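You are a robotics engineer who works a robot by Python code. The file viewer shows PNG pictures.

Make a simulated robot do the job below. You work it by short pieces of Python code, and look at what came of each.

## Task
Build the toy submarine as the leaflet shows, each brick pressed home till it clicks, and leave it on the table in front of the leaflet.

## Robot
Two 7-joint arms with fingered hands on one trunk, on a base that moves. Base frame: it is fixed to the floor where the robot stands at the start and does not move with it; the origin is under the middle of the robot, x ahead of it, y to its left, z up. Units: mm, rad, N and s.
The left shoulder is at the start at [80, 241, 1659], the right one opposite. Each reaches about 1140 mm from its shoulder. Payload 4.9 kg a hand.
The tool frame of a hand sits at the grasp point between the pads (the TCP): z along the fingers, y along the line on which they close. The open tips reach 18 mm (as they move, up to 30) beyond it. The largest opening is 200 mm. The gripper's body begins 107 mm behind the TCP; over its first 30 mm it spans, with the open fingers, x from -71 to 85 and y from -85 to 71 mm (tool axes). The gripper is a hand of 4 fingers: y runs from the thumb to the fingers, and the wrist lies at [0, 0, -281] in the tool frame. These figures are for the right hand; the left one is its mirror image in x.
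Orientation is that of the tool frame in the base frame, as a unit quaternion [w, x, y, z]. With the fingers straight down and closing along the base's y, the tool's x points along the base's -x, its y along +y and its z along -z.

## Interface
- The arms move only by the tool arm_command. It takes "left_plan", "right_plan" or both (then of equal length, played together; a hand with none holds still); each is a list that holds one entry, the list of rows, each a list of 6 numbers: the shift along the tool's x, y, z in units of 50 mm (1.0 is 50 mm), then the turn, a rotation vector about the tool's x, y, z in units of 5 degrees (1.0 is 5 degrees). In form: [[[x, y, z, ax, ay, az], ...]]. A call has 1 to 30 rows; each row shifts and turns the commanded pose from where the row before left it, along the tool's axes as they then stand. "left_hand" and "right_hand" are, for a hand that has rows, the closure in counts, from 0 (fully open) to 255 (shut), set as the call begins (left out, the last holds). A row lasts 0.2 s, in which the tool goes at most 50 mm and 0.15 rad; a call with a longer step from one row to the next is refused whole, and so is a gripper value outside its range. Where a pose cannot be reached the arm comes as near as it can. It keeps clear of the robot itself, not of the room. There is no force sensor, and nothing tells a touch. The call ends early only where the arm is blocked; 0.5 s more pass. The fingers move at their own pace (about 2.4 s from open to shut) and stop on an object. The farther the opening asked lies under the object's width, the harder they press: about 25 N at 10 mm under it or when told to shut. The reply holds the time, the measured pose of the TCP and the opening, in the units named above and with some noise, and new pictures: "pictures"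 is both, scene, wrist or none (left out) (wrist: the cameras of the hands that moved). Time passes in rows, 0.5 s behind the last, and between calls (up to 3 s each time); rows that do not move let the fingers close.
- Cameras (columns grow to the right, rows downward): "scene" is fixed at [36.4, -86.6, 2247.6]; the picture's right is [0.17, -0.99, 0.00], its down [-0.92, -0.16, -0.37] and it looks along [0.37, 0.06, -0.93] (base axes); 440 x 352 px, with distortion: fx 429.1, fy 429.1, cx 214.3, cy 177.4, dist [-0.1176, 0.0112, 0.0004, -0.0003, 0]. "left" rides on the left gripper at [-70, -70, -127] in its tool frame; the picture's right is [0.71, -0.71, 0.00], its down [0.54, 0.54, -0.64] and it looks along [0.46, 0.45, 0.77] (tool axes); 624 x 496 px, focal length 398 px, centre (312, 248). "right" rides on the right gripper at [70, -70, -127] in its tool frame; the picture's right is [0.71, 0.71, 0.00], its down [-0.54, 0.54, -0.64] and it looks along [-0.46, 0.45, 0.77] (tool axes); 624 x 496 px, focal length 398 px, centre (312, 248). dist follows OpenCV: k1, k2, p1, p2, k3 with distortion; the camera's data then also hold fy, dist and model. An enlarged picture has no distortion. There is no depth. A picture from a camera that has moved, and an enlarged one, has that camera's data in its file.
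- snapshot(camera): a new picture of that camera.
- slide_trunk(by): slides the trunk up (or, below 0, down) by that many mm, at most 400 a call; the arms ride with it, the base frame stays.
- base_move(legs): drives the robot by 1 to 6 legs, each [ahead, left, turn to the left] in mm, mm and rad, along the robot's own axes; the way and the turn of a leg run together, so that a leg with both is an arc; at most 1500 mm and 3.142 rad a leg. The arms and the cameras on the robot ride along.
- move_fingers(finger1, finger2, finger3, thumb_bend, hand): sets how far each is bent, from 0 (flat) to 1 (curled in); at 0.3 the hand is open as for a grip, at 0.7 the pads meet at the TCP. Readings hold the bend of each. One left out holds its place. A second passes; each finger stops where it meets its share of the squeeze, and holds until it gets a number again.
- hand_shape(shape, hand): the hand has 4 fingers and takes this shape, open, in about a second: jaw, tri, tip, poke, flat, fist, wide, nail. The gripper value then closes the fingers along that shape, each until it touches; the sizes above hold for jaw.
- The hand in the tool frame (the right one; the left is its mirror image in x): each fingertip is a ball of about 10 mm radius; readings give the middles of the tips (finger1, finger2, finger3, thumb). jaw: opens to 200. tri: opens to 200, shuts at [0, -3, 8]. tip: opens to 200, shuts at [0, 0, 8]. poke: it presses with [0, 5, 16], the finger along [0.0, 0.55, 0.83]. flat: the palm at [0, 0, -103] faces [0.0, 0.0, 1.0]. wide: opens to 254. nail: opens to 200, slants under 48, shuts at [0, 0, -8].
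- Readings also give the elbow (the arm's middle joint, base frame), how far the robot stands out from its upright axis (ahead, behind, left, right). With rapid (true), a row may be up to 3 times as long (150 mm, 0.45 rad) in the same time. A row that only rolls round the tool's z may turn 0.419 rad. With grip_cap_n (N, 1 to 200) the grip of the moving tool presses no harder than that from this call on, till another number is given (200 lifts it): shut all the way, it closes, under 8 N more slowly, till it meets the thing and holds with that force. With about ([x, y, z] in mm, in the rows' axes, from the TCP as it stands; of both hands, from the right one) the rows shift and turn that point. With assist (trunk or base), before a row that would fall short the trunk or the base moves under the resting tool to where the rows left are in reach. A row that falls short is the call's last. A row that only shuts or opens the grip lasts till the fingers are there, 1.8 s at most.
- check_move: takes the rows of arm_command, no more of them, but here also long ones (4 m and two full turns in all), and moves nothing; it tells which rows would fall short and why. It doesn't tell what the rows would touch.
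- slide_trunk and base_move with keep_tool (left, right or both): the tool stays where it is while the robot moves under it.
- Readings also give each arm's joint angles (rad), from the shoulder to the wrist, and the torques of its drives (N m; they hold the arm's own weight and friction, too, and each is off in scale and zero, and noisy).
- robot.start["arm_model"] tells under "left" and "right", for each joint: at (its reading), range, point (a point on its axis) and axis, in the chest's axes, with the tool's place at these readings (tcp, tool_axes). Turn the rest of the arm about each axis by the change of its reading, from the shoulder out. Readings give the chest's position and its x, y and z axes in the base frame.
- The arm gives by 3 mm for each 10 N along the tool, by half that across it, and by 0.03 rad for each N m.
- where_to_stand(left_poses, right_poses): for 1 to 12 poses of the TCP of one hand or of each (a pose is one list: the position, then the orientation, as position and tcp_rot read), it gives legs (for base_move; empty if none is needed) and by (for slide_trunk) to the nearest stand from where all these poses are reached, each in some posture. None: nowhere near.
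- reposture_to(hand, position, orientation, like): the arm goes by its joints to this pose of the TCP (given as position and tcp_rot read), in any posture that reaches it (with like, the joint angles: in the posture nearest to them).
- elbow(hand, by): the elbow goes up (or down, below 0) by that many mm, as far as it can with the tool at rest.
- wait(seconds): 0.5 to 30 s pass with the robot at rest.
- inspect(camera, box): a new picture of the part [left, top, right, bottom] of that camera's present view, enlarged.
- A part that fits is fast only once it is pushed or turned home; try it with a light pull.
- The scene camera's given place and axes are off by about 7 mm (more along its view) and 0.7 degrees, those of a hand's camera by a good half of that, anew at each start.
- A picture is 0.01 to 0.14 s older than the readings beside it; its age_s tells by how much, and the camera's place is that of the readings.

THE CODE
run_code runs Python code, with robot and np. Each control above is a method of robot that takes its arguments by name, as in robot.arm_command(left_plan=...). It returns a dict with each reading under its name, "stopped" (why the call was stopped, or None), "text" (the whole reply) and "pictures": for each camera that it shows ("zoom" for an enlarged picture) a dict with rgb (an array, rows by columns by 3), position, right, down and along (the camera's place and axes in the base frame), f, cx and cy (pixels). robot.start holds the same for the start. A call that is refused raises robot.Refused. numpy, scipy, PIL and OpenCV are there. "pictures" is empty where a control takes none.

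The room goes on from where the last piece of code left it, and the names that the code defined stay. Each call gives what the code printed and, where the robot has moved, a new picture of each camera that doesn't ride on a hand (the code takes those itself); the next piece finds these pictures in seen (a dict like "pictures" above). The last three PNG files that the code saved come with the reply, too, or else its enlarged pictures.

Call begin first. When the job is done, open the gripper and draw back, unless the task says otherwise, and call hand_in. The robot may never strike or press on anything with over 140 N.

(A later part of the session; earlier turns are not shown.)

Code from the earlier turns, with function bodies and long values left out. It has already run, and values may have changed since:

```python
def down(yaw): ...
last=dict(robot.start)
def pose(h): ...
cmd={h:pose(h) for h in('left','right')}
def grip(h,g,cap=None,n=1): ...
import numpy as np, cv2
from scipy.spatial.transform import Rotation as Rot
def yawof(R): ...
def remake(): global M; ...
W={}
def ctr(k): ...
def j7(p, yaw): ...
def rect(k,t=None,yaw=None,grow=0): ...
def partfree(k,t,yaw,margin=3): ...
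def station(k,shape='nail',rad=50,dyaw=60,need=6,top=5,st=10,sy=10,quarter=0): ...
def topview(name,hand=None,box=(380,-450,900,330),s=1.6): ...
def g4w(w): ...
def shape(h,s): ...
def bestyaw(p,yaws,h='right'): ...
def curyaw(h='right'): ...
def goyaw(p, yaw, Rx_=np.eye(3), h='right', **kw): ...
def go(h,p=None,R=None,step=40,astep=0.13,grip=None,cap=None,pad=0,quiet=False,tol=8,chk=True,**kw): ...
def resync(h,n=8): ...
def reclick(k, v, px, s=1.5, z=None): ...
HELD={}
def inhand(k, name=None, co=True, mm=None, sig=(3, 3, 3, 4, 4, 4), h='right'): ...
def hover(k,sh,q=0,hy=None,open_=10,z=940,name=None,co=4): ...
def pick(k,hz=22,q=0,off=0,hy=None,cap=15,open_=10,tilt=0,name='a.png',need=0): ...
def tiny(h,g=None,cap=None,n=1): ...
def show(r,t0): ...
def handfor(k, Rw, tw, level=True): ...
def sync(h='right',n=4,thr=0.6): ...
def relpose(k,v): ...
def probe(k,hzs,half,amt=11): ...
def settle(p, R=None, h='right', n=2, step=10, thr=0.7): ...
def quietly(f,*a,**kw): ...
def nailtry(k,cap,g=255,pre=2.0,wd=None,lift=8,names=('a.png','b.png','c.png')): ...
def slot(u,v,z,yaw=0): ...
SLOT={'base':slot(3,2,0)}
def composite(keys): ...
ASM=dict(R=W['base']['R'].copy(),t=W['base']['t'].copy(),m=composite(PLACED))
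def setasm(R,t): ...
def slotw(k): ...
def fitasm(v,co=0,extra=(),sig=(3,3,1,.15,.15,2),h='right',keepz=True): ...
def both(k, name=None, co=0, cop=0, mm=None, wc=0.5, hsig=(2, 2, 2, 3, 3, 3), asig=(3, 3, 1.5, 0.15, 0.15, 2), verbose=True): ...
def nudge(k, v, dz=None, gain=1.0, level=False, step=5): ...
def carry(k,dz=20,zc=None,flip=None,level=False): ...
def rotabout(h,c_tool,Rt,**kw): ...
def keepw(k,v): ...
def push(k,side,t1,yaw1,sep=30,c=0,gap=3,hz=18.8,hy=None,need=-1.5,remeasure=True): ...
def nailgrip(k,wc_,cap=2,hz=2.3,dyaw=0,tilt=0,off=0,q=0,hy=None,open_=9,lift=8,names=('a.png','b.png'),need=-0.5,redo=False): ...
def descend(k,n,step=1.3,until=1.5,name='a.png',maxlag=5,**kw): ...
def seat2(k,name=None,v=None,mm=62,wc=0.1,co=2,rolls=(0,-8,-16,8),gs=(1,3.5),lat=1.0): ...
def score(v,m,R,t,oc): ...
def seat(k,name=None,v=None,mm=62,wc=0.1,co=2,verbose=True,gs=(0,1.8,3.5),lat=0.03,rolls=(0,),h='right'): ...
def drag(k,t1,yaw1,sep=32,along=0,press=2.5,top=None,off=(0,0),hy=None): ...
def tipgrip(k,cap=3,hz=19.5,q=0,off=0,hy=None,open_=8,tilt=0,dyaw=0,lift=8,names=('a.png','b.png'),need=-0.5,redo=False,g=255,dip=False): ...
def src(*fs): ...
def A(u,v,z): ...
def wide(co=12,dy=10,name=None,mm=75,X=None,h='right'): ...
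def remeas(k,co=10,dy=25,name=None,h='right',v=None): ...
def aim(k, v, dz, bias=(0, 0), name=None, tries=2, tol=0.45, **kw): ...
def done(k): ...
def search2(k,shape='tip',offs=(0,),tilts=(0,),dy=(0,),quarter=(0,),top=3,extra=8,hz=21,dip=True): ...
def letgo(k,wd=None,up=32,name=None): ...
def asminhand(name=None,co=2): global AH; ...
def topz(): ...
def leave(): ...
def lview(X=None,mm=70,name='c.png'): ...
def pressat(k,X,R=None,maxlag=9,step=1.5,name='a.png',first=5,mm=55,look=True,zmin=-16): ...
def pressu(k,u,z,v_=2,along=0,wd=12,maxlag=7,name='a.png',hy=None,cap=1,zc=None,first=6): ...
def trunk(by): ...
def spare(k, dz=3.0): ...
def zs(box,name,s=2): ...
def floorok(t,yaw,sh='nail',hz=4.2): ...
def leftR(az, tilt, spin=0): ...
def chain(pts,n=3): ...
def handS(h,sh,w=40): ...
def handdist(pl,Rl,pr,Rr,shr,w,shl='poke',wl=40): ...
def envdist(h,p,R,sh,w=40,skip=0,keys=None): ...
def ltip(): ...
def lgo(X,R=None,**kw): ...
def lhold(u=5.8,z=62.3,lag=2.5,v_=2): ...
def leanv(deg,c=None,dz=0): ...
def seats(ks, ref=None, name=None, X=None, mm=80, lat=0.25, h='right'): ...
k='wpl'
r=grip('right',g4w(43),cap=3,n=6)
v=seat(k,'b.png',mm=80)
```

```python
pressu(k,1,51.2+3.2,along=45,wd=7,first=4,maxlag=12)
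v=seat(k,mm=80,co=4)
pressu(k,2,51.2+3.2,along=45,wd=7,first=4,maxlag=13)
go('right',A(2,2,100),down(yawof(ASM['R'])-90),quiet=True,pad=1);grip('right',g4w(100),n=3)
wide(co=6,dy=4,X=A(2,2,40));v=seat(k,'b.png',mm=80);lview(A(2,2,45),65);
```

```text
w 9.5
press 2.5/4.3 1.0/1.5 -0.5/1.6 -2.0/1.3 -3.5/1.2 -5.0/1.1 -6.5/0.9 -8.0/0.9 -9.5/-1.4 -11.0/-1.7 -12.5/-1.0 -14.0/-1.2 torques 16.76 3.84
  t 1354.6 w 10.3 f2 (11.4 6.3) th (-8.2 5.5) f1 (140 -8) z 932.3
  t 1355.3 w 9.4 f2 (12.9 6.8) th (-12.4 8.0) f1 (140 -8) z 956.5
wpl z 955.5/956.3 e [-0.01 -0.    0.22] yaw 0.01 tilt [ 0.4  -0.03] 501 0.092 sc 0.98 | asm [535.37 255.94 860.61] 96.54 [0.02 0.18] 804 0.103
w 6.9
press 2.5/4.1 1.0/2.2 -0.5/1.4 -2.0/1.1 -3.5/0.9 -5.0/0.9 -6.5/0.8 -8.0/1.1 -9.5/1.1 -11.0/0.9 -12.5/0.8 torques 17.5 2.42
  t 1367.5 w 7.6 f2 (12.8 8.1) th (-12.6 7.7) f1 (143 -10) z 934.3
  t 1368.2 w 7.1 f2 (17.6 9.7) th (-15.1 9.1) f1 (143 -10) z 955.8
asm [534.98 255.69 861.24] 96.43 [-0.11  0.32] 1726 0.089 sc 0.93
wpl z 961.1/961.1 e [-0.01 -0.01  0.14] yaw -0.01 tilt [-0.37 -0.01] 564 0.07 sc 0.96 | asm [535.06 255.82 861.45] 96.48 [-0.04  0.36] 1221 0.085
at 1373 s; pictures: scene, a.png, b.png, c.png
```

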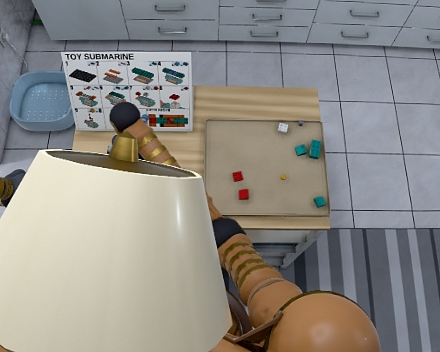

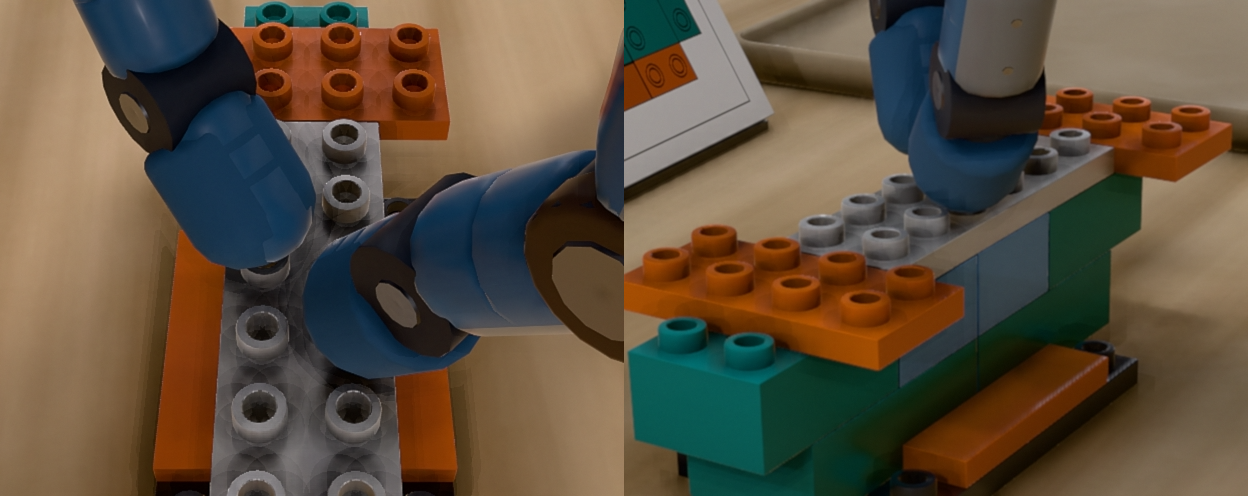

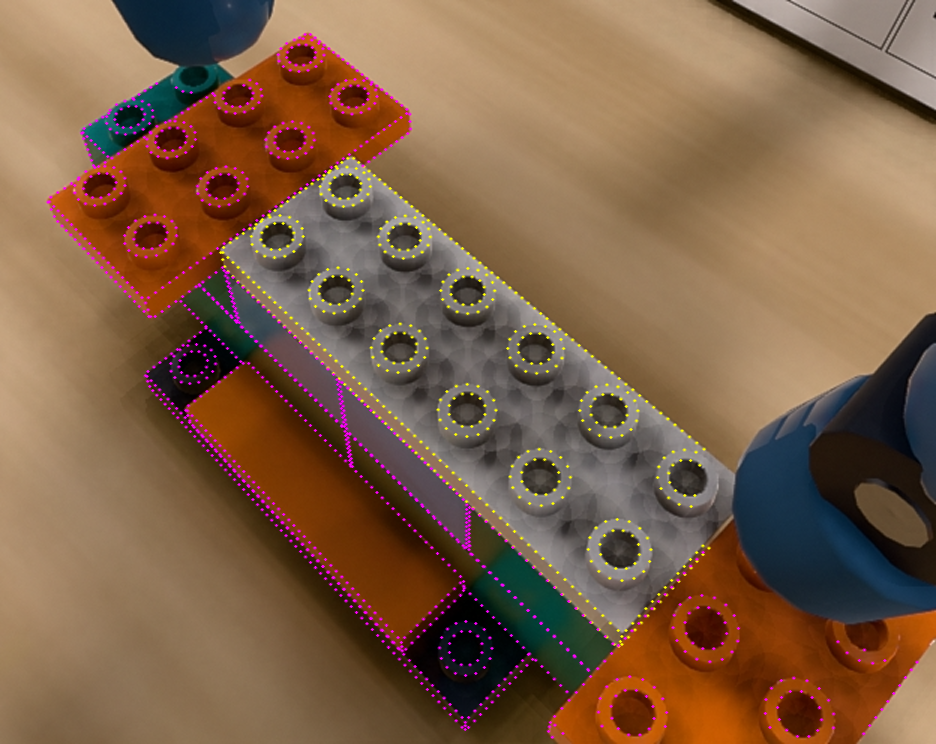

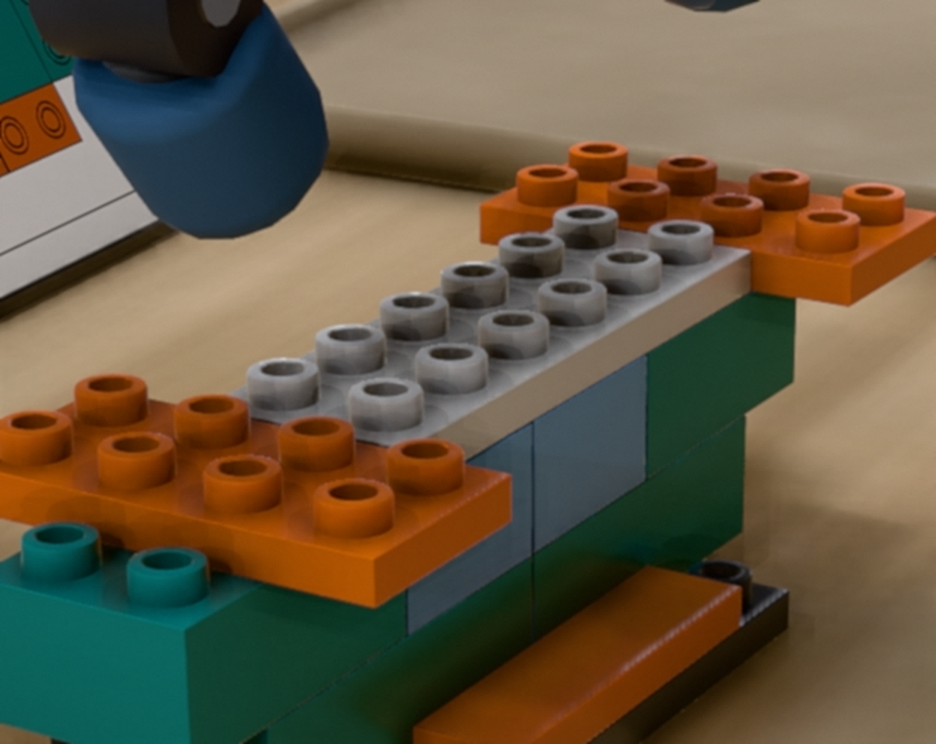

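```python
leave()
st=station('t24b','tip',rad=110,dyaw=0,need=6,top=5,st=10,sy=10)
for k in ['slA','slB','slR','w22']:search2(k,quarter=(0,) if k!='w22' else (0,90),dy=(0,-5,5),tilts=(0,),offs=(0,-3),extra=7,hz=21,top=2)
m=M['slope'];print(np.round(m['solids'][0],2))
```

```text
t24b -70 10 0  clear: [('rim2', 6.4, (0, 42)), ('slA', 23.2, (0, -42)), ('slB', 23.4, (-128, 0)), ('rim3', 28.8, (-136, 0))]
t24b -80 10 0  clear: [('rim2', 7.6, (0, 42)), ('rim3', 20.3, (-136, 0)), ('slB', 28.5, (-128, 0)), ('slA', 33.1, (0, -42))]
t24b -90 10 0  clear: [('rim2', 8.9, (0, 42)), ('rim3', 12.7, (-136, 0)), ('slB', 33.6, (-128, 0)), ('slA', 35.5, (128, 0))]
t24b -90 20 0  clear: [('rim3', 14.0, (-136, 0)), ('rim2', 16.8, (0, 42)), ('slA', 28.4, (128, 0)), ('yel', 28.9, (0, -42))]
t24b -100 10 0  clear: [('rim3', 6.9, (-136, 0)), ('rim2', 10.3, (0, 42)), ('slA', 29.7, (128, 0)), ('yel', 30.3, (0, -50))]
slA c 10.6 q 0 off 0 tilt 0 dyaw 0  clear: [('t24b', 10.6, (0, 32)), ('rim2', 27.5, (128, 0)), ('w22', 30.9, (0, -48)), ('grayA', 45.4, (0, -48))]
slA c 7.6 q 0 off -3 tilt 0 dyaw 0  clear: [('t24b', 7.6, (0, 32)), ('rim2', 30.2, (128, 0)), ('w22', 33.2, (0, -48)), ('grayA', 44.2, (0, -48))]
slB c 3.5 q 0 off 0 tilt 0 dyaw 0  clear: [('rim3', 3.5, (128, 0)), ('rim2', 4.7, (0, -32)), ('t24b', 95.3, (0, 70)), ('yel', 95.4, (0, 48))]
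slB c 3.0 q 0 off -3 tilt 0 dyaw 0  clear: [('rim3', 3.0, (0, -40)), ('rim2', 7.3, (0, -32)), ('yel', 93.1, (0, 48)), ('t24b', 96.7, (0, 70))]
slR c 3.0 q 0 off 0 tilt 0 dyaw 0  clear: [('rim0', 3.0, (-128, 0)), ('redpl', 6.9, (0, -40)), ('rim3', 16.8, (0, 40)), ('grayB', 29.5, (-128, 0))]
slR c 3.3 q 0 off -3 tilt 0 dyaw 0  clear: [('rim0', 3.3, (-128, 0)), ('redpl', 7.3, (0, -40)), ('rim3', 16.9, (0, 40)), ('grayB', 28.6, (-128, 0))]
w22 c 8.8 q 90 off 0 tilt 0 dyaw 0  clear: [('rim1', 8.8, (0, 32)), ('grayA', 21.5, (0, -40)), ('yel', 42.6, (143, 0)), ('slA', 46.4, (0, -48))]
w22 c 11.5 q 90 off -3 tilt 0 dyaw 0  clear: [('rim1', 11.5, (0, 32)), ('grayA', 24.4, (0, -40)), ('yel', 41.0, (143, 0)), ('slA', 43.9, (0, -48))]
[[ -1.    -0.    -0.   -15.68]
 [  0.    -1.    -0.   -15.68]
 [ -0.    -0.    -1.    -0.  ]
 [ -0.    -0.     1.   -18.9 ]
 [  0.     1.    -0.   -15.68]
 [  0.61  -0.     0.8  -15.04]
 [  1.    -0.    -0.   -15.68]]
at 1375 s; pictures: scene
```

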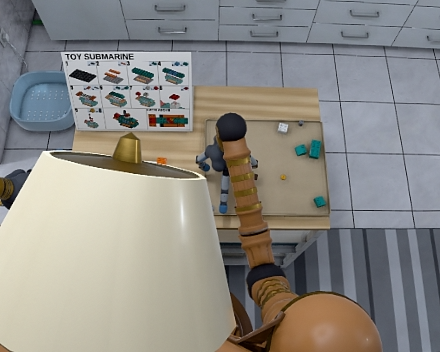

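```python
hy,wd=hover('t24b','tip',open_=30);w=W['t24b']
drag('t24b',w['t']+[-88,10,0],yawof(w['R']),press=3.5,top=20.2)
v=remeas('t24b',co=12,dy=15,name='b.png')
search2('t24b',quarter=(0,),dy=(0,-5,5),tilts=(0,),offs=(0,),extra=8,hz=21,top=2);
```

```text
t24b [ 728.17 -334.38  866.51] yaw 178.48 tilt [-0.   -0.03] 410 0.031 [0.07 0.06 0.14]
  clear: [('slA', 18.8, (0, -18)), ('rim2', 23.0, (0, 18)), ('w22', 41.2, (143, 0)), ('grayA', 69.2, (0, 35))]
  clear: [('slA', 15.6, (0, 18)), ('rim2', 33.3, (0, 18)), ('w22', 80.1, (143, 0)), ('yel', 86.5, (143, 0))]
  clear: [('slA', 36.1, (0, 35)), ('rim2', 44.6, (0, 18)), ('slB', 58.6, (0, -35)), ('yel', 61.6, (143, 0))]
touch 906.0/905.2 904.5/904.2 903.0/903.4 901.5/903.5 900.0/903.2
right at [ 642.2 -325.7  904.4] err [ 2.  -1.3  4.7] rot err [ 0.08 -0.08  0.06] w 12.4
t24b [ 636.16 -324.73  866.1 ] yaw 177.50 tilt [-0.04  0.05] 445 0.031 [0.05 0.06 0.13]
  score 0.99
t24b c 9.1 q 0 off 0 tilt 0 dyaw 0  clear: [('rim2', 9.1, (0, 41)), ('rim3', 11.4, (-136, 0)), ('yel', 35.7, (0, -49)), ('slB', 36.0, (-128, 0))]
t24b c 9.8 q 0 off 0 tilt 0 dyaw -5  clear: [('rim2', 9.8, (0, 41)), ('rim3', 13.6, (-136, 0)), ('yel', 38.5, (0, -49)), ('slA', 41.3, (0, -41))]
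at 1401 s; pictures: scene, b.png
```

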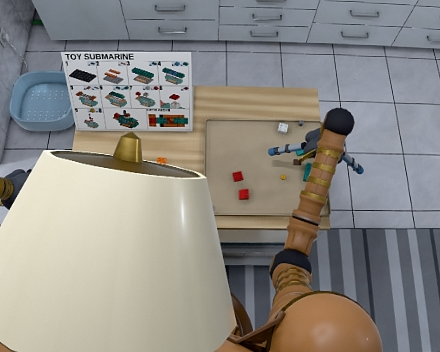

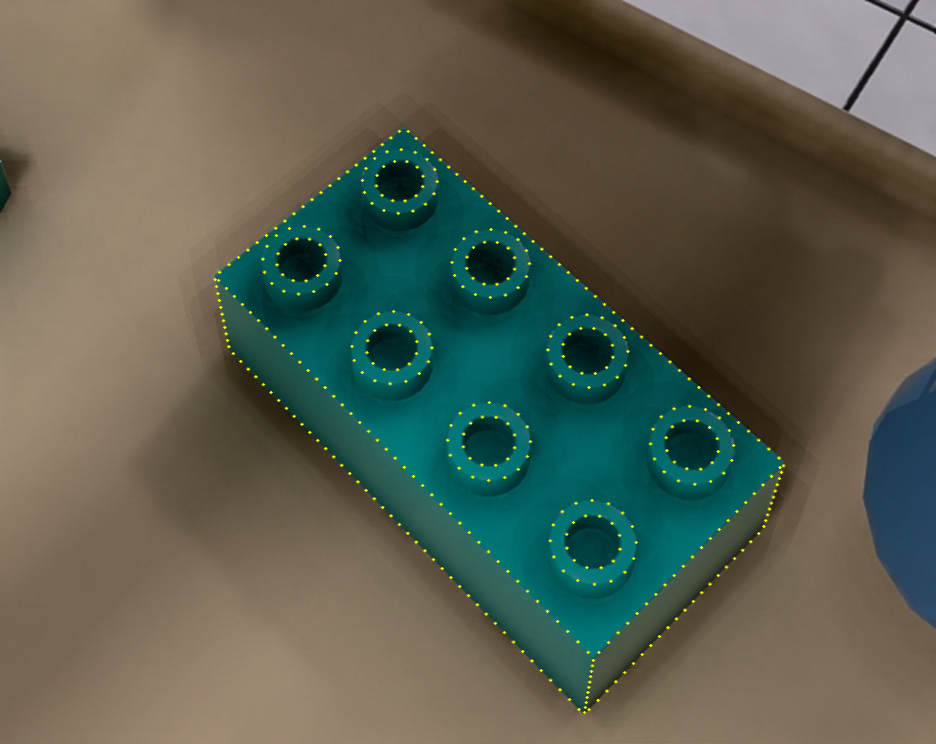

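```python
tipgrip('t24b',cap=3,hz=21,dip=True,need=2)
k='t24b';SLOT[k]=slot(3,2,51.2)
if abs(HELD[k][1][2]-21.5)<2 and 20<last['right_width']<32 or abs(HELD[k][1][2]-21.8)<1:
    carry(k,dz=18,zc=958);print(last['right_width'],last['right_joint angles']);spare(k)
    v=both(k,co=4,cop=2,mm=80)
    v=aim(k,v,7,(0,0),'a.png',tries=3,mm=80)
```

```text
t24b [ 635.86 -325.02  866.59] yaw 177.58 tilt [-0.   -0.02] 341 0.032 [0.07 0.07 0.15]
  clear: [('rim2', 8.9, (0, 41)), ('rim3', 11.1, (-136, 0)), ('yel', 35.7, (0, -49)), ('slB', 35.7, (-128, 0))]
before [-0.01  0.36 20.84]
  t 0.0 w 39.4 f2 (29.6 8.0) th (-28.9 7.2) f1 (146 -12) z 886.1
  t 1.7 w 28.7 f2 (23.2 8.4) th (-23.9 8.1) f1 (131 -3) z 886.2
  t 2.4 w 29.2 f2 (24.1 8.0) th (-23.9 8.1) f1 (132 -2) z 886.2
  t 3.1 w 29.2 f2 (24.1 8.0) th (-23.9 8.1) f1 (132 -2) z 886.2
closed [-0.01  0.07 20.09] [-0.55 -0.01]
  t 4.3 w 29.2 f2 (24.1 8.0) th (-23.9 8.1) f1 (132 -2) z 895.7
in hand t24b [-0.    0.06 20.06] rel yaw -0.14 tilt(world) [-0.61 -0.03] z 875.6 {'n': 397, 'med': 0.036, 'sd': array([0.09, 0.09, 0.12, 0.16, 0.11, 0.08])}
  t 5.8 w 29.2 f2 (24.1 8.0) th (-23.9 8.1) f1 (132 -2) z 895.6
in hand t24b [-0.    0.06 20.06] rel yaw -0.13 tilt(world) [-0.6  -0.02] z 875.6 {'n': 398, 'med': 0.036, 'sd': array([0.09, 0.09, 0.12, 0.15, 0.11, 0.08])}
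  clear: [('rim0', 99.6, (-136, 0)), ('leaflet', 121.1, (0, 50)), ('grayB', 155.7, (-143, 0)), ('rim3', 171.4, (-143, 0))]
28.4 [-0.661, 0.569, -0.243, 1.204, 0.145, -1.766, 0.777]
spare [(48.5, 't23b'), (29.9, 'oplB')] [132.2, 0.3, -1.8] [-130.7, 0.3, -1.4]
z 950.4/950.0 e [ 0.74  1.25 17.2 ] yaw 0.12 tilt [0.55 0.05] | hand [-0.    0.26 20.49] 388 0.056 | asm [536.01 255.73 861.3 ] 96.55 [0.06 0.21] 1035 0.099
z 940.2/939.9 e [0.54 0.53 7.94] yaw 0.17 tilt [ 0.18 -0.01] | hand [ 0.03  0.19 20.41] 392 0.06 | asm [535.01 254.99 861.08] 96.44 [-0.05  0.33] 1096 0.096
z 939.2/938.4 e [ 0.01 -0.5   6.67] yaw 0.12 tilt [-0.12 -0.02] | hand [ 0.05 -0.11 20.37] 388 0.061 | asm [535.64 255.67 860.78] 96.51 [-0.05  0.39] 1082 0.097
z 939.6/938.3 e [ 0.23 -0.18  6.4 ] yaw 0.14 tilt [-0.17 -0.02] | hand [ 0.03 -0.06 20.43] 390 0.059 | asm [535.69 255.53 860.94] 96.48 [-0.06  0.4 ] 1089 0.1
at 1424 s; pictures: scene, b.png, a.png
```

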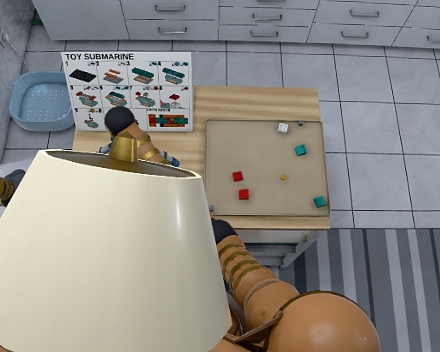

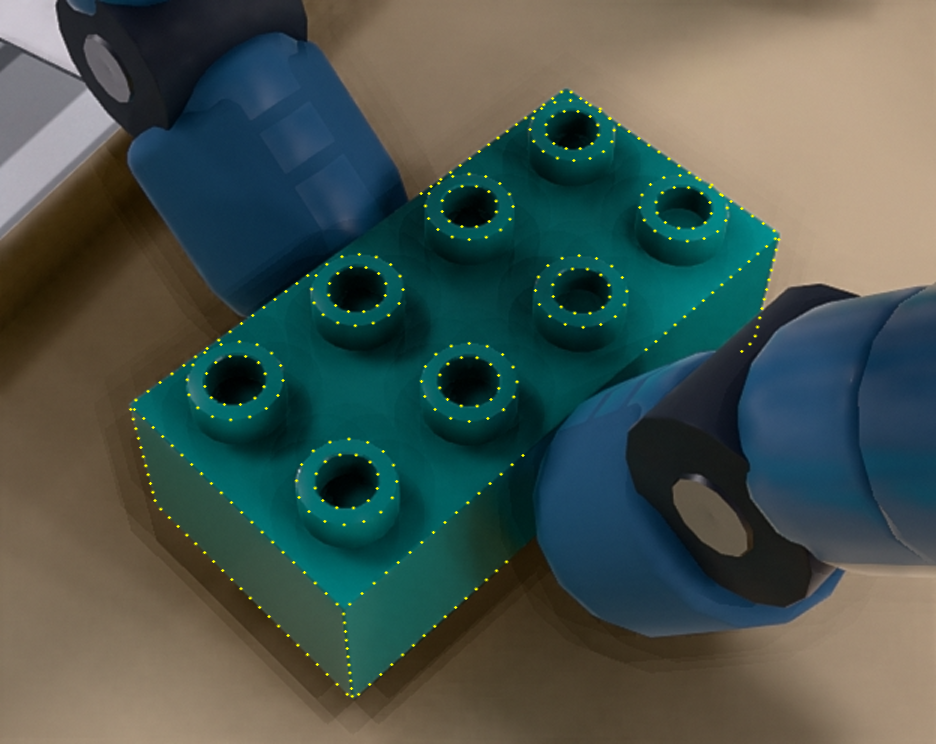

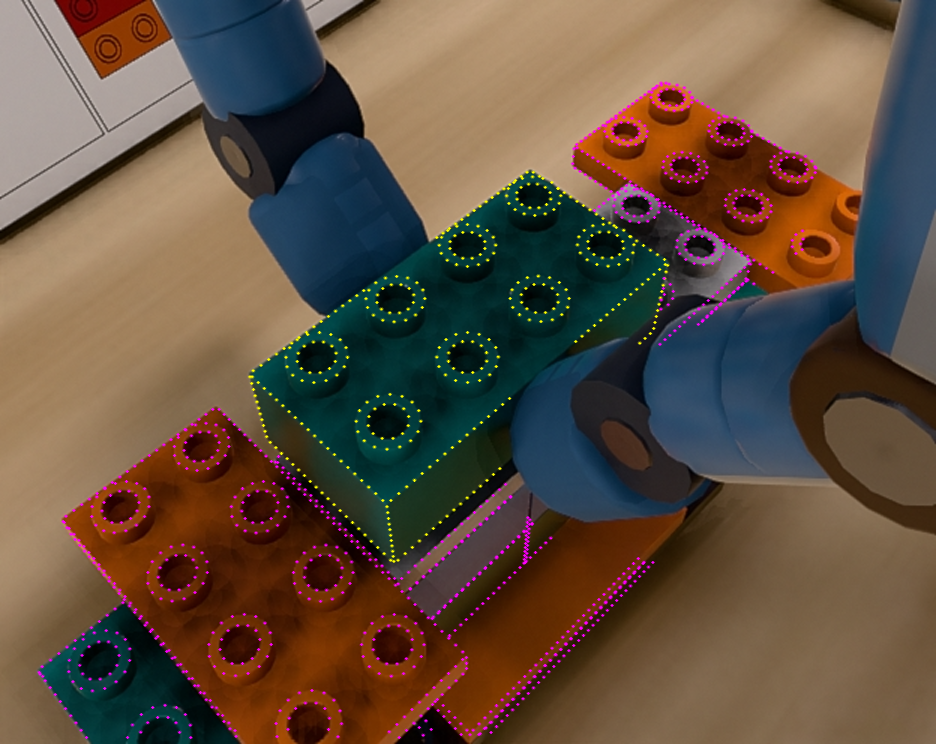

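```python
v=descend(k,4,step=1.3,until=3.8,maxlag=2.2,mm=80)
assert abs(v['e'][:2]).max()<0.7 and v['e'][2]<4.4
v=letgo(k,up=32)
assert abs(v['e'][:2]).max()<0.6 and v['e'][2]<4.3 and abs(v['tl']).max()<2.5
pressu(k,3,70.4+1.5,along=0,wd=12,first=8,maxlag=13,zc=970)
done(k);wide(co=8,dy=6,X=A(3,2,50));v=seat(k,'b.png',mm=80);lview(A(2,2,50),65);print(last['right_joint angles'])
```

```text
z 938.3/938.8 e [-0.5   0.44  5.09] yaw 0.06 tilt [-0.18  0.  ] | hand [ 0.02 -0.05 20.47] 393 0.06 | asm [535.48 255.76 861.38] 96.50 [-0.05  0.37] 1109 0.102
z 937.0/936.9 e [-0.16 -0.13  3.69] yaw 0.12 tilt [-0.16 -0.84] | hand [ 0.23  0.   20.54] 388 0.061 | asm [535.83 255.17 861.5 ] 96.40 [-0.06  0.37] 1110 0.097
  t 1427.3 w 42.2 f2 (32.3 9.3) th (-31.3 8.2) f1 (145 -11) z 937.0
t24b z 969.0/968.2 e [-0.1  -0.07  3.54] yaw 0.01 tilt [-0.35 -0.31] 370 0.043 sc 0.95 | asm [535.74 255.42 861.8 ] 96.42 [-0.09  0.31] 954 0.08
w 12.9
press 6.5/6.7 5.0/5.0 3.5/5.0 2.0/2.9 0.5/2.8 -1.0/2.6 -2.5/1.7 -4.0/1.5 -5.5/1.6 -7.0/1.2 -8.5/-0.1 -10.0/-1.8 -11.5/-1.4 -13.0/-1.2 -14.5/-1.4 torques 17.45 1.94
  t 1445.1 w 12.0 f2 (15.1 7.7) th (-14.5 6.8) f1 (146 -13) z 949.6
  t 1445.8 w 12.0 f2 (23.8 11.6) th (-21.8 11.6) f1 (146 -13) z 972.4
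asm [535.39 255.26 861.53] 96.13 [-0.01  0.28] 1696 0.096 sc 0.95
t24b z 973.0/972.5 e [-0.01  0.01 -0.13] yaw -0.04 tilt [ 0.62 -0.13] 388 0.066 sc 0.96 | asm [536.45 255.46 861.32] 96.12 [0.02 0.23] 1356 0.085
[-0.853, 0.576, 0.086, 1.232, -0.035, -1.82, 2.229]
at 1448 s; pictures: scene, a.png, b.png, c.png
```

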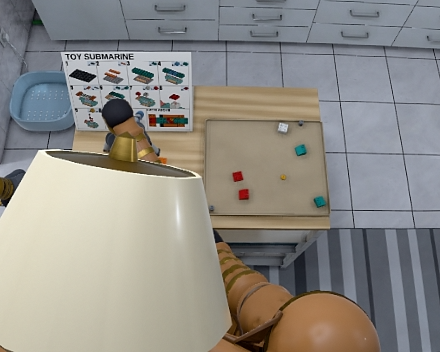

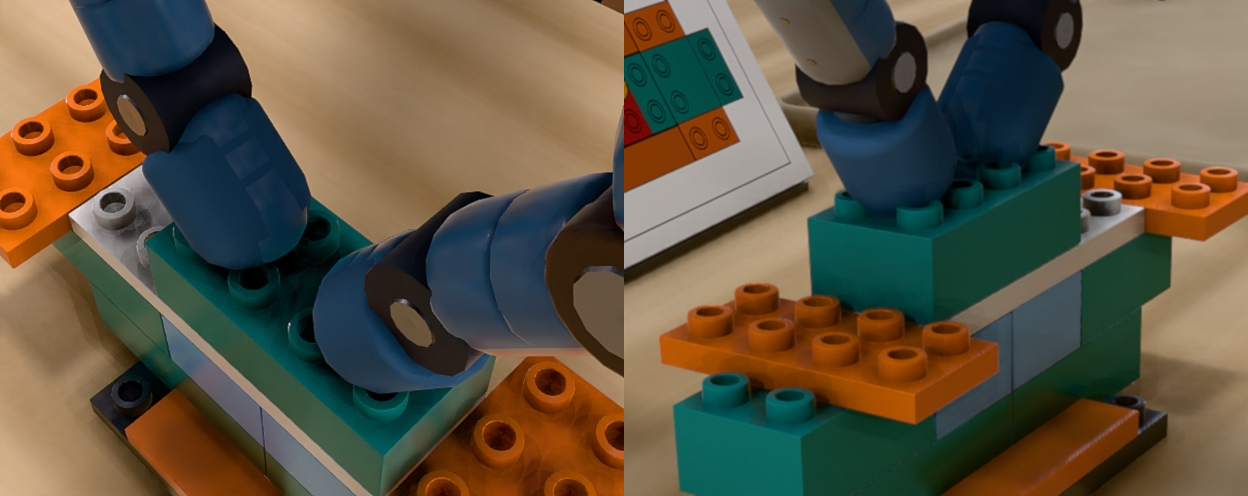

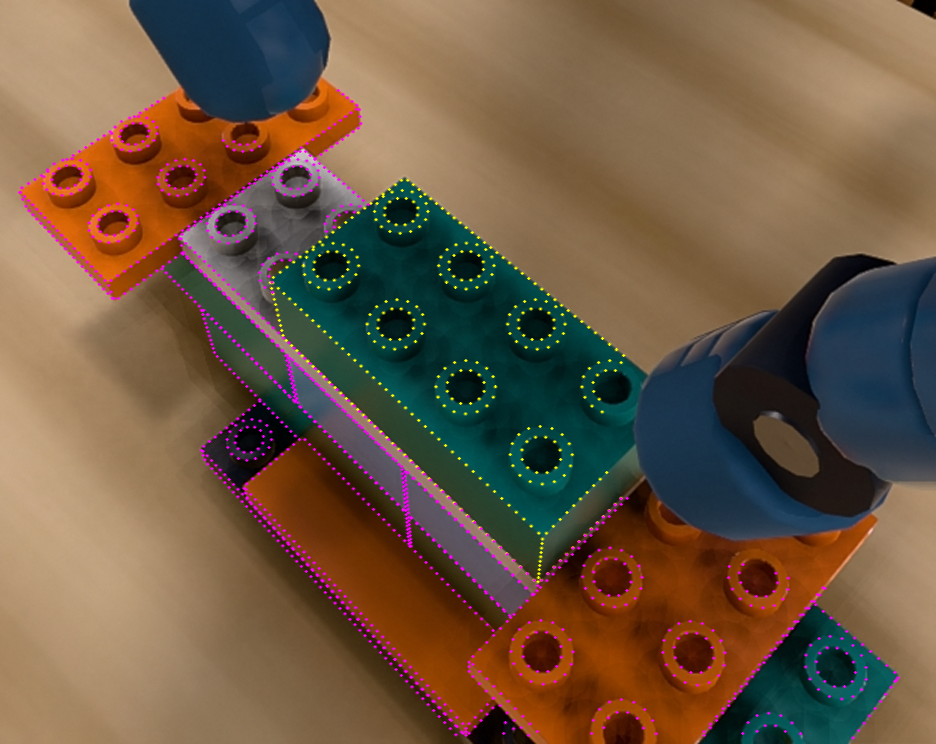

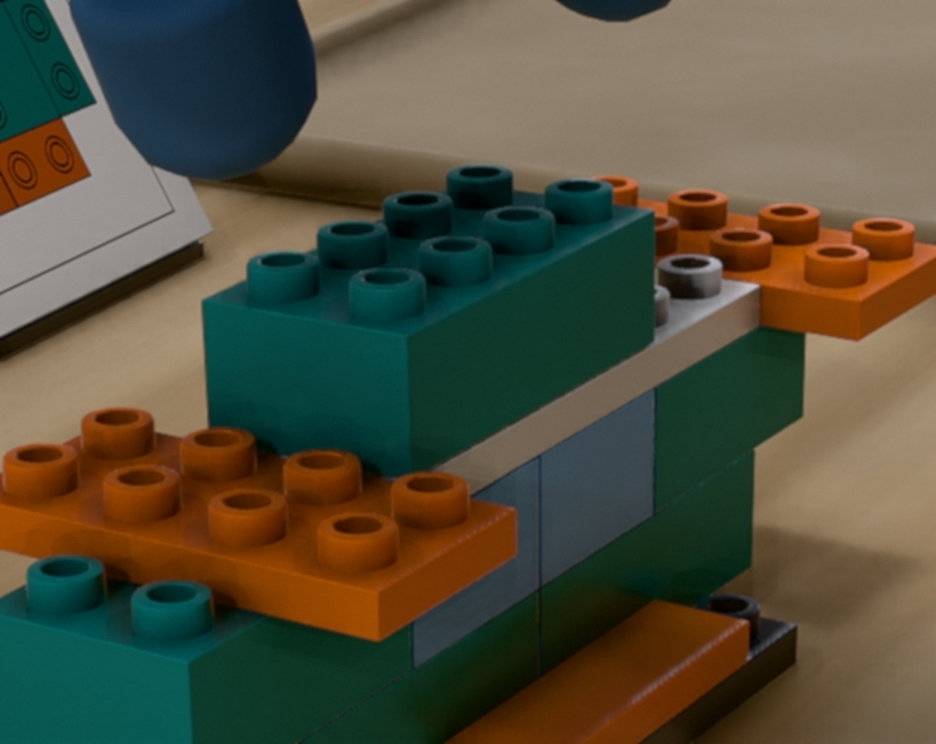

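```python
def leave():
    p=cmd['right'][0];z=max(p[2],topz()+18+12,945)
    if z>p[2]+0.5:go('right',[p[0],p[1],z],step=12,quiet=True)
    if p[1]>0:goyaw([570,-30,z],-84,quiet=True)
    go('right',[600,-80,950],quiet=True)
leave()
tipgrip('slA',cap=3,hz=20.5,off=-2.5,dip=True,need=2);print(curyaw())
```

```text
slA [ 714.73 -285.    866.65] yaw 115.16 tilt [ 0.03 -0.  ] 161 0.055 [0.14 0.06 0.24]
  clear: [('rim2', 30.1, (-128, 0)), ('w22', 33.4, (0, 49)), ('grayA', 44.8, (0, 49)), ('rim1', 59.0, (0, 49))]
before [ 1.75  0.18 20.19]
  t 0.0 w 40.5 f2 (30.1 7.7) th (-30.3 7.4) f1 (146 -13) z 887.3
  t 1.7 w 27.9 f2 (24.5 7.8) th (-23.7 7.9) f1 (133 -4) z 887.4
  t 2.4 w 27.9 f2 (24.5 7.8) th (-23.7 7.9) f1 (132 -3) z 887.4
  t 3.1 w 27.9 f2 (24.5 7.8) th (-23.7 7.9) f1 (132 -3) z 887.4
closed [ 1.76  0.3  19.92] [-0.62  0.84]
  t 4.2 w 27.9 f2 (24.5 7.8) th (-23.7 7.9) f1 (132 -3) z 894.5
in hand slA [ 1.83  0.28 19.96] rel yaw 179.87 tilt(world) [-0.3   1.05] z 875.1 {'n': 183, 'med': 0.041, 'sd': array([0.26, 0.07, 0.28, 0.29, 0.34, 0.21])}
  t 5.7 w 27.9 f2 (24.5 7.8) th (-23.7 7.9) f1 (132 -3) z 894.4
in hand slA [ 1.82  0.28 19.97] rel yaw 179.90 tilt(world) [-0.31  1.04] z 875.0 {'n': 181, 'med': 0.043, 'sd': array([0.26, 0.07, 0.28, 0.3 , 0.34, 0.22])}
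-64.84285397225
at 1465 s; pictures: scene, a.png, b.png
```

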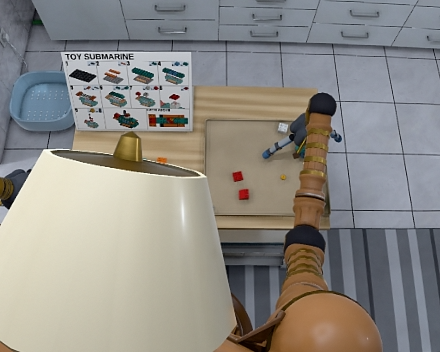

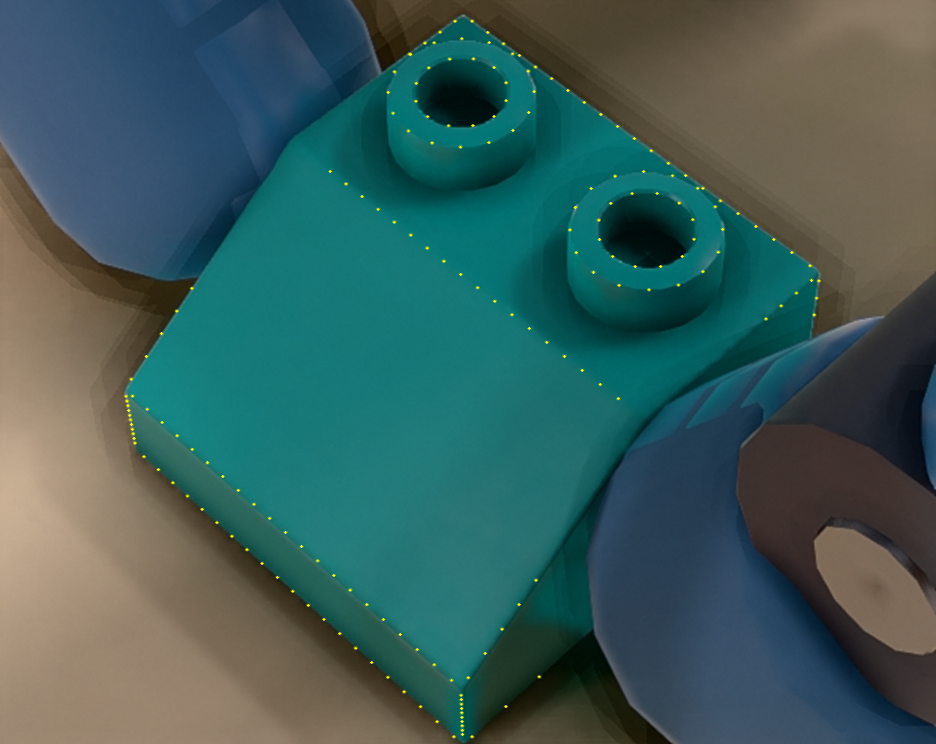

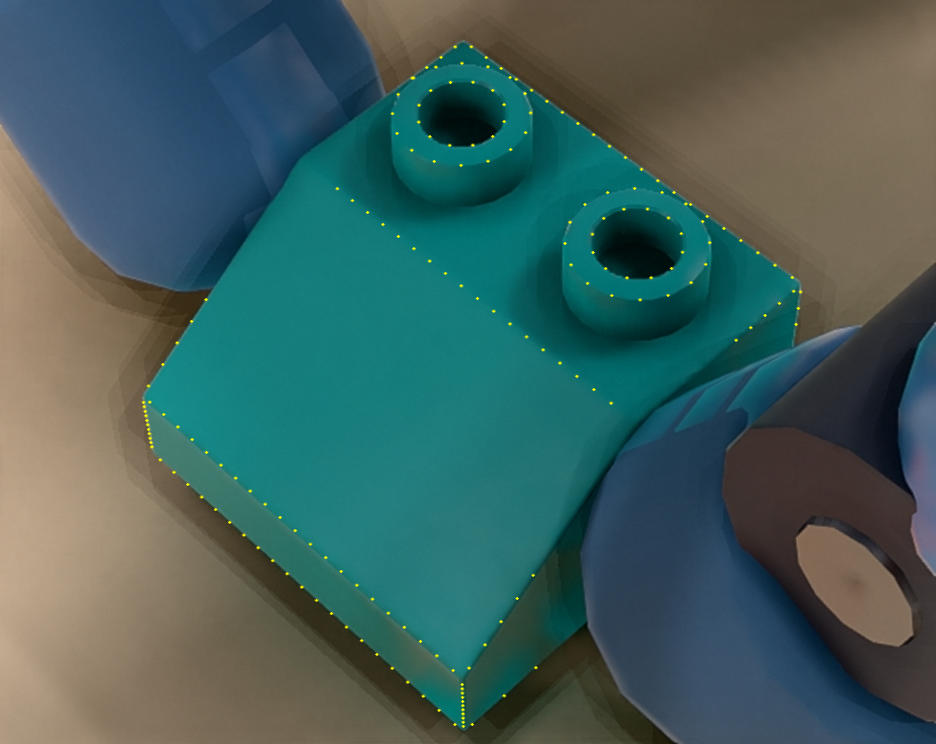

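```python
def carry(k,dz=20,zc=None,flip=None,z0=945):
    m=M[W[k]['ty']];Rs,ts=slotw(k);Rh,th=HELD[k];cy=curyaw();rel=yawof(cmd['right'][1]@Rh)-cy
    opts=[0] if m['kind']=='slope' else ([0,180] if m['nx']!=m['ny'] else [0,90,180,270])
    hy=flip if flip is not None else bestyaw(ts,[yawof(Rs)+o-rel for o in opts if (abs((o-rel+90)%180-90)<45 or m['nx']!=m['ny'] or m['kind']=='slope')])
    R=down(hy);p=ts+[0,0,dz]-R@th;p0=cmd['right'][0];zc=max(zc or 0,p[2],topz()+max(th[2],18)+8)
    go('right',[p0[0],p0[1],max(z0,p0[2])],step=15,quiet=True)
    if p0[1]<-60:goyaw([640,-40,z0+5],hy,quiet=True,step=30,astep=0.1)
    goyaw([590,20,zc],hy,quiet=True,step=25,astep=0.1);goyaw([p[0],p[1],zc],hy,quiet=True,step=25,astep=0.1)
    print('hy',hy,envdist('right',ts-R@th+[0,0,3],R,last['right_shape'],m['ny']*16),last['right_joint angles']);settle(p,R)
k='slA';SLOT[k]=slot(6,2,51.2,0)
carry(k,dz=32);spare(k)
v=both(k,co=4,cop=2,mm=75)
v=aim(k,v,25,(2,0),tol=0.8);v=aim(k,v,13,(1.4,0),tol=0.8);v=aim(k,v,6.5,(0.5,0),'a.png',tries=3)
lview(A(5,2,55),55);
```

```text
hy -83.78181133418218 [('oplA', 1.6), ('t24b', 6.9), ('wpl', 11.3)] [-0.665, 0.67, -0.353, 1.086, 0.234, -1.735, 0.873]
spare [(90.4, 't23b'), (10.6, 'oplB')] [131.0, 0.0, -1.8] [-131.3, -0.5, -2.0]
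z 964.3/964.9 e [ 0.27  0.76 32.61] yaw -0.17 tilt [0.69 0.12] | hand [ 2.01  0.22 19.49] 181 0.059 | asm [536.34 255.74 861.36] 96.16 [0.   0.33] 989 0.12
z 956.7/957.5 e [ 1.84  0.66 24.75] yaw -0.01 tilt [0.53 0.12] | hand [ 2.    0.31 19.58] 182 0.048 | asm [535.74 255.91 861.92] 96.18 [-0.   0.3] 853 0.102
z 944.9/945.1 e [ 1.44 -0.75 12.81] yaw 0.01 tilt [ 0.3 -0.1] | hand [ 2.09  0.32 19.43] 179 0.058 | asm [536.26 255.31 861.41] 96.32 [-0.01  0.39] 846 0.111
z 938.6/938.3 e [ 0.69 -0.32  7.56] yaw -0.01 tilt [0.06 0.07] | hand [ 2.1   0.32 19.29] 177 0.049 | asm [536.52 255.95 860.73] 96.24 [-0.01  0.39] 871 0.107
at 1478 s; pictures: scene, a.png, c.png
```

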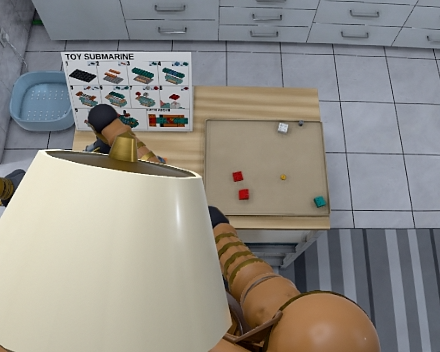

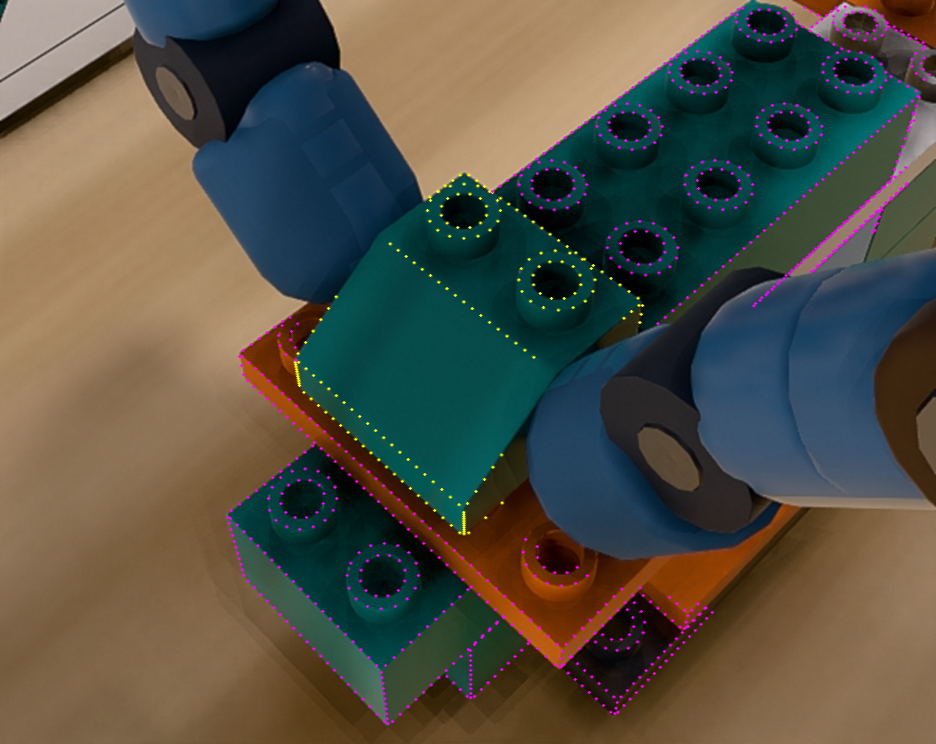

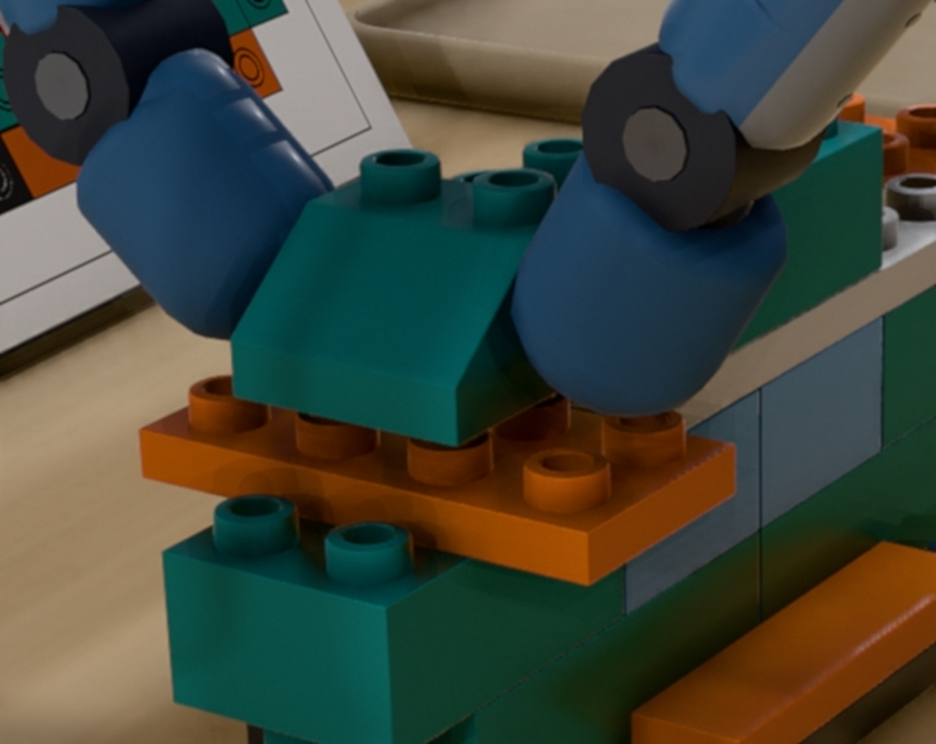

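```python
v=aim(k,v,5.5,(0.2,0),tries=1)
v=descend(k,4,step=1.3,until=3.8,maxlag=2.2)
assert abs(v['e'][:2]).max()<0.8 and v['e'][2]<4.4
v=letgo(k,up=34,name='b.png')
assert abs(v['e'][:2]).max()<0.7 and v['e'][2]<4.3 and abs(v['tl']).max()<2.5
def ridge(k,ub,zb,finger,wd=12,lean=3.5,v_=2):
    # hand pose with one ball centre at (ub,zb); pinch along u, tool y = +u; finger 1: finger2 (+u side), 3: thumb
    ay=yawof(ASM['R']);sg=1 if finger==1 else -1
    R=Rot.from_rotvec(ASM['R'][:,1]*np.radians(lean*sg)).as_matrix()@down(ay-90)
    return A(ub,v_,zb)-R@np.array([0,sg*(wd/2+10),8]),R
p,R=ridge(k,6.15,70.4+9.7,1)
goyaw(p+[0,0,22],yawof(ASM['R'])-90,grip=g4w(12),cap=1,quiet=True,pad=2);r=grip('right',g4w(12),cap=1,n=4);show(r,0)
settle(p+[0,0,9],R);v=seat(k,'a.png',lat=0.4,mm=70,gs=(3.5,));lview(A(5,2,60),50);
```

```text
z 936.5/938.2 e [-0.02 -0.25  5.61] yaw -0.00 tilt [-0.1   0.12] | hand [ 2.12  0.32 19.24] 178 0.059 | asm [536.26 255.11 861.43] 96.24 [-0.04  0.43] 865 0.104
z 935.2/935.6 e [0.35 0.51 4.44] yaw 0.18 tilt [-0.33 -0.54] | hand [ 2.19  0.44 19.39] 174 0.054 | asm [536.2  255.58 860.79] 96.24 [-0.04  0.43] 894 0.107
z 933.9/936.4 e [0.34 0.49 4.04] yaw 0.10 tilt [-0.14 -0.58] | hand [ 2.23  0.31 18.96] 174 0.051 | asm [535.86 255.23 861.17] 96.26 [-0.05  0.42] 872 0.106
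  t 1481.8 w 41.7 f2 (31.1 8.0) th (-30.8 9.2) f1 (145 -13) z 936.7
slA z 969.4/970.9 e [0.26 0.27 3.87] yaw 0.22 tilt [-0.34 -0.84] 180 0.061 sc 0.92 | asm [536.26 254.81 861.58] 96.21 [0.02 0.39] 895 0.101
  t 1487.5 w 18.8 f2 (18.0 7.3) th (-17.0 6.7) f1 (138 -6) z 973.0
slA z 959.2/958.1 e [0.1  0.03 3.32] yaw 0.01 tilt [-0.16 -0.91] 132 0.082 sc 0.97 | asm [535.76 255.4  861.79] 96.28 [-0.04  0.41] 665 0.098
at 1491 s; pictures: scene, b.png, a.png, c.png
```

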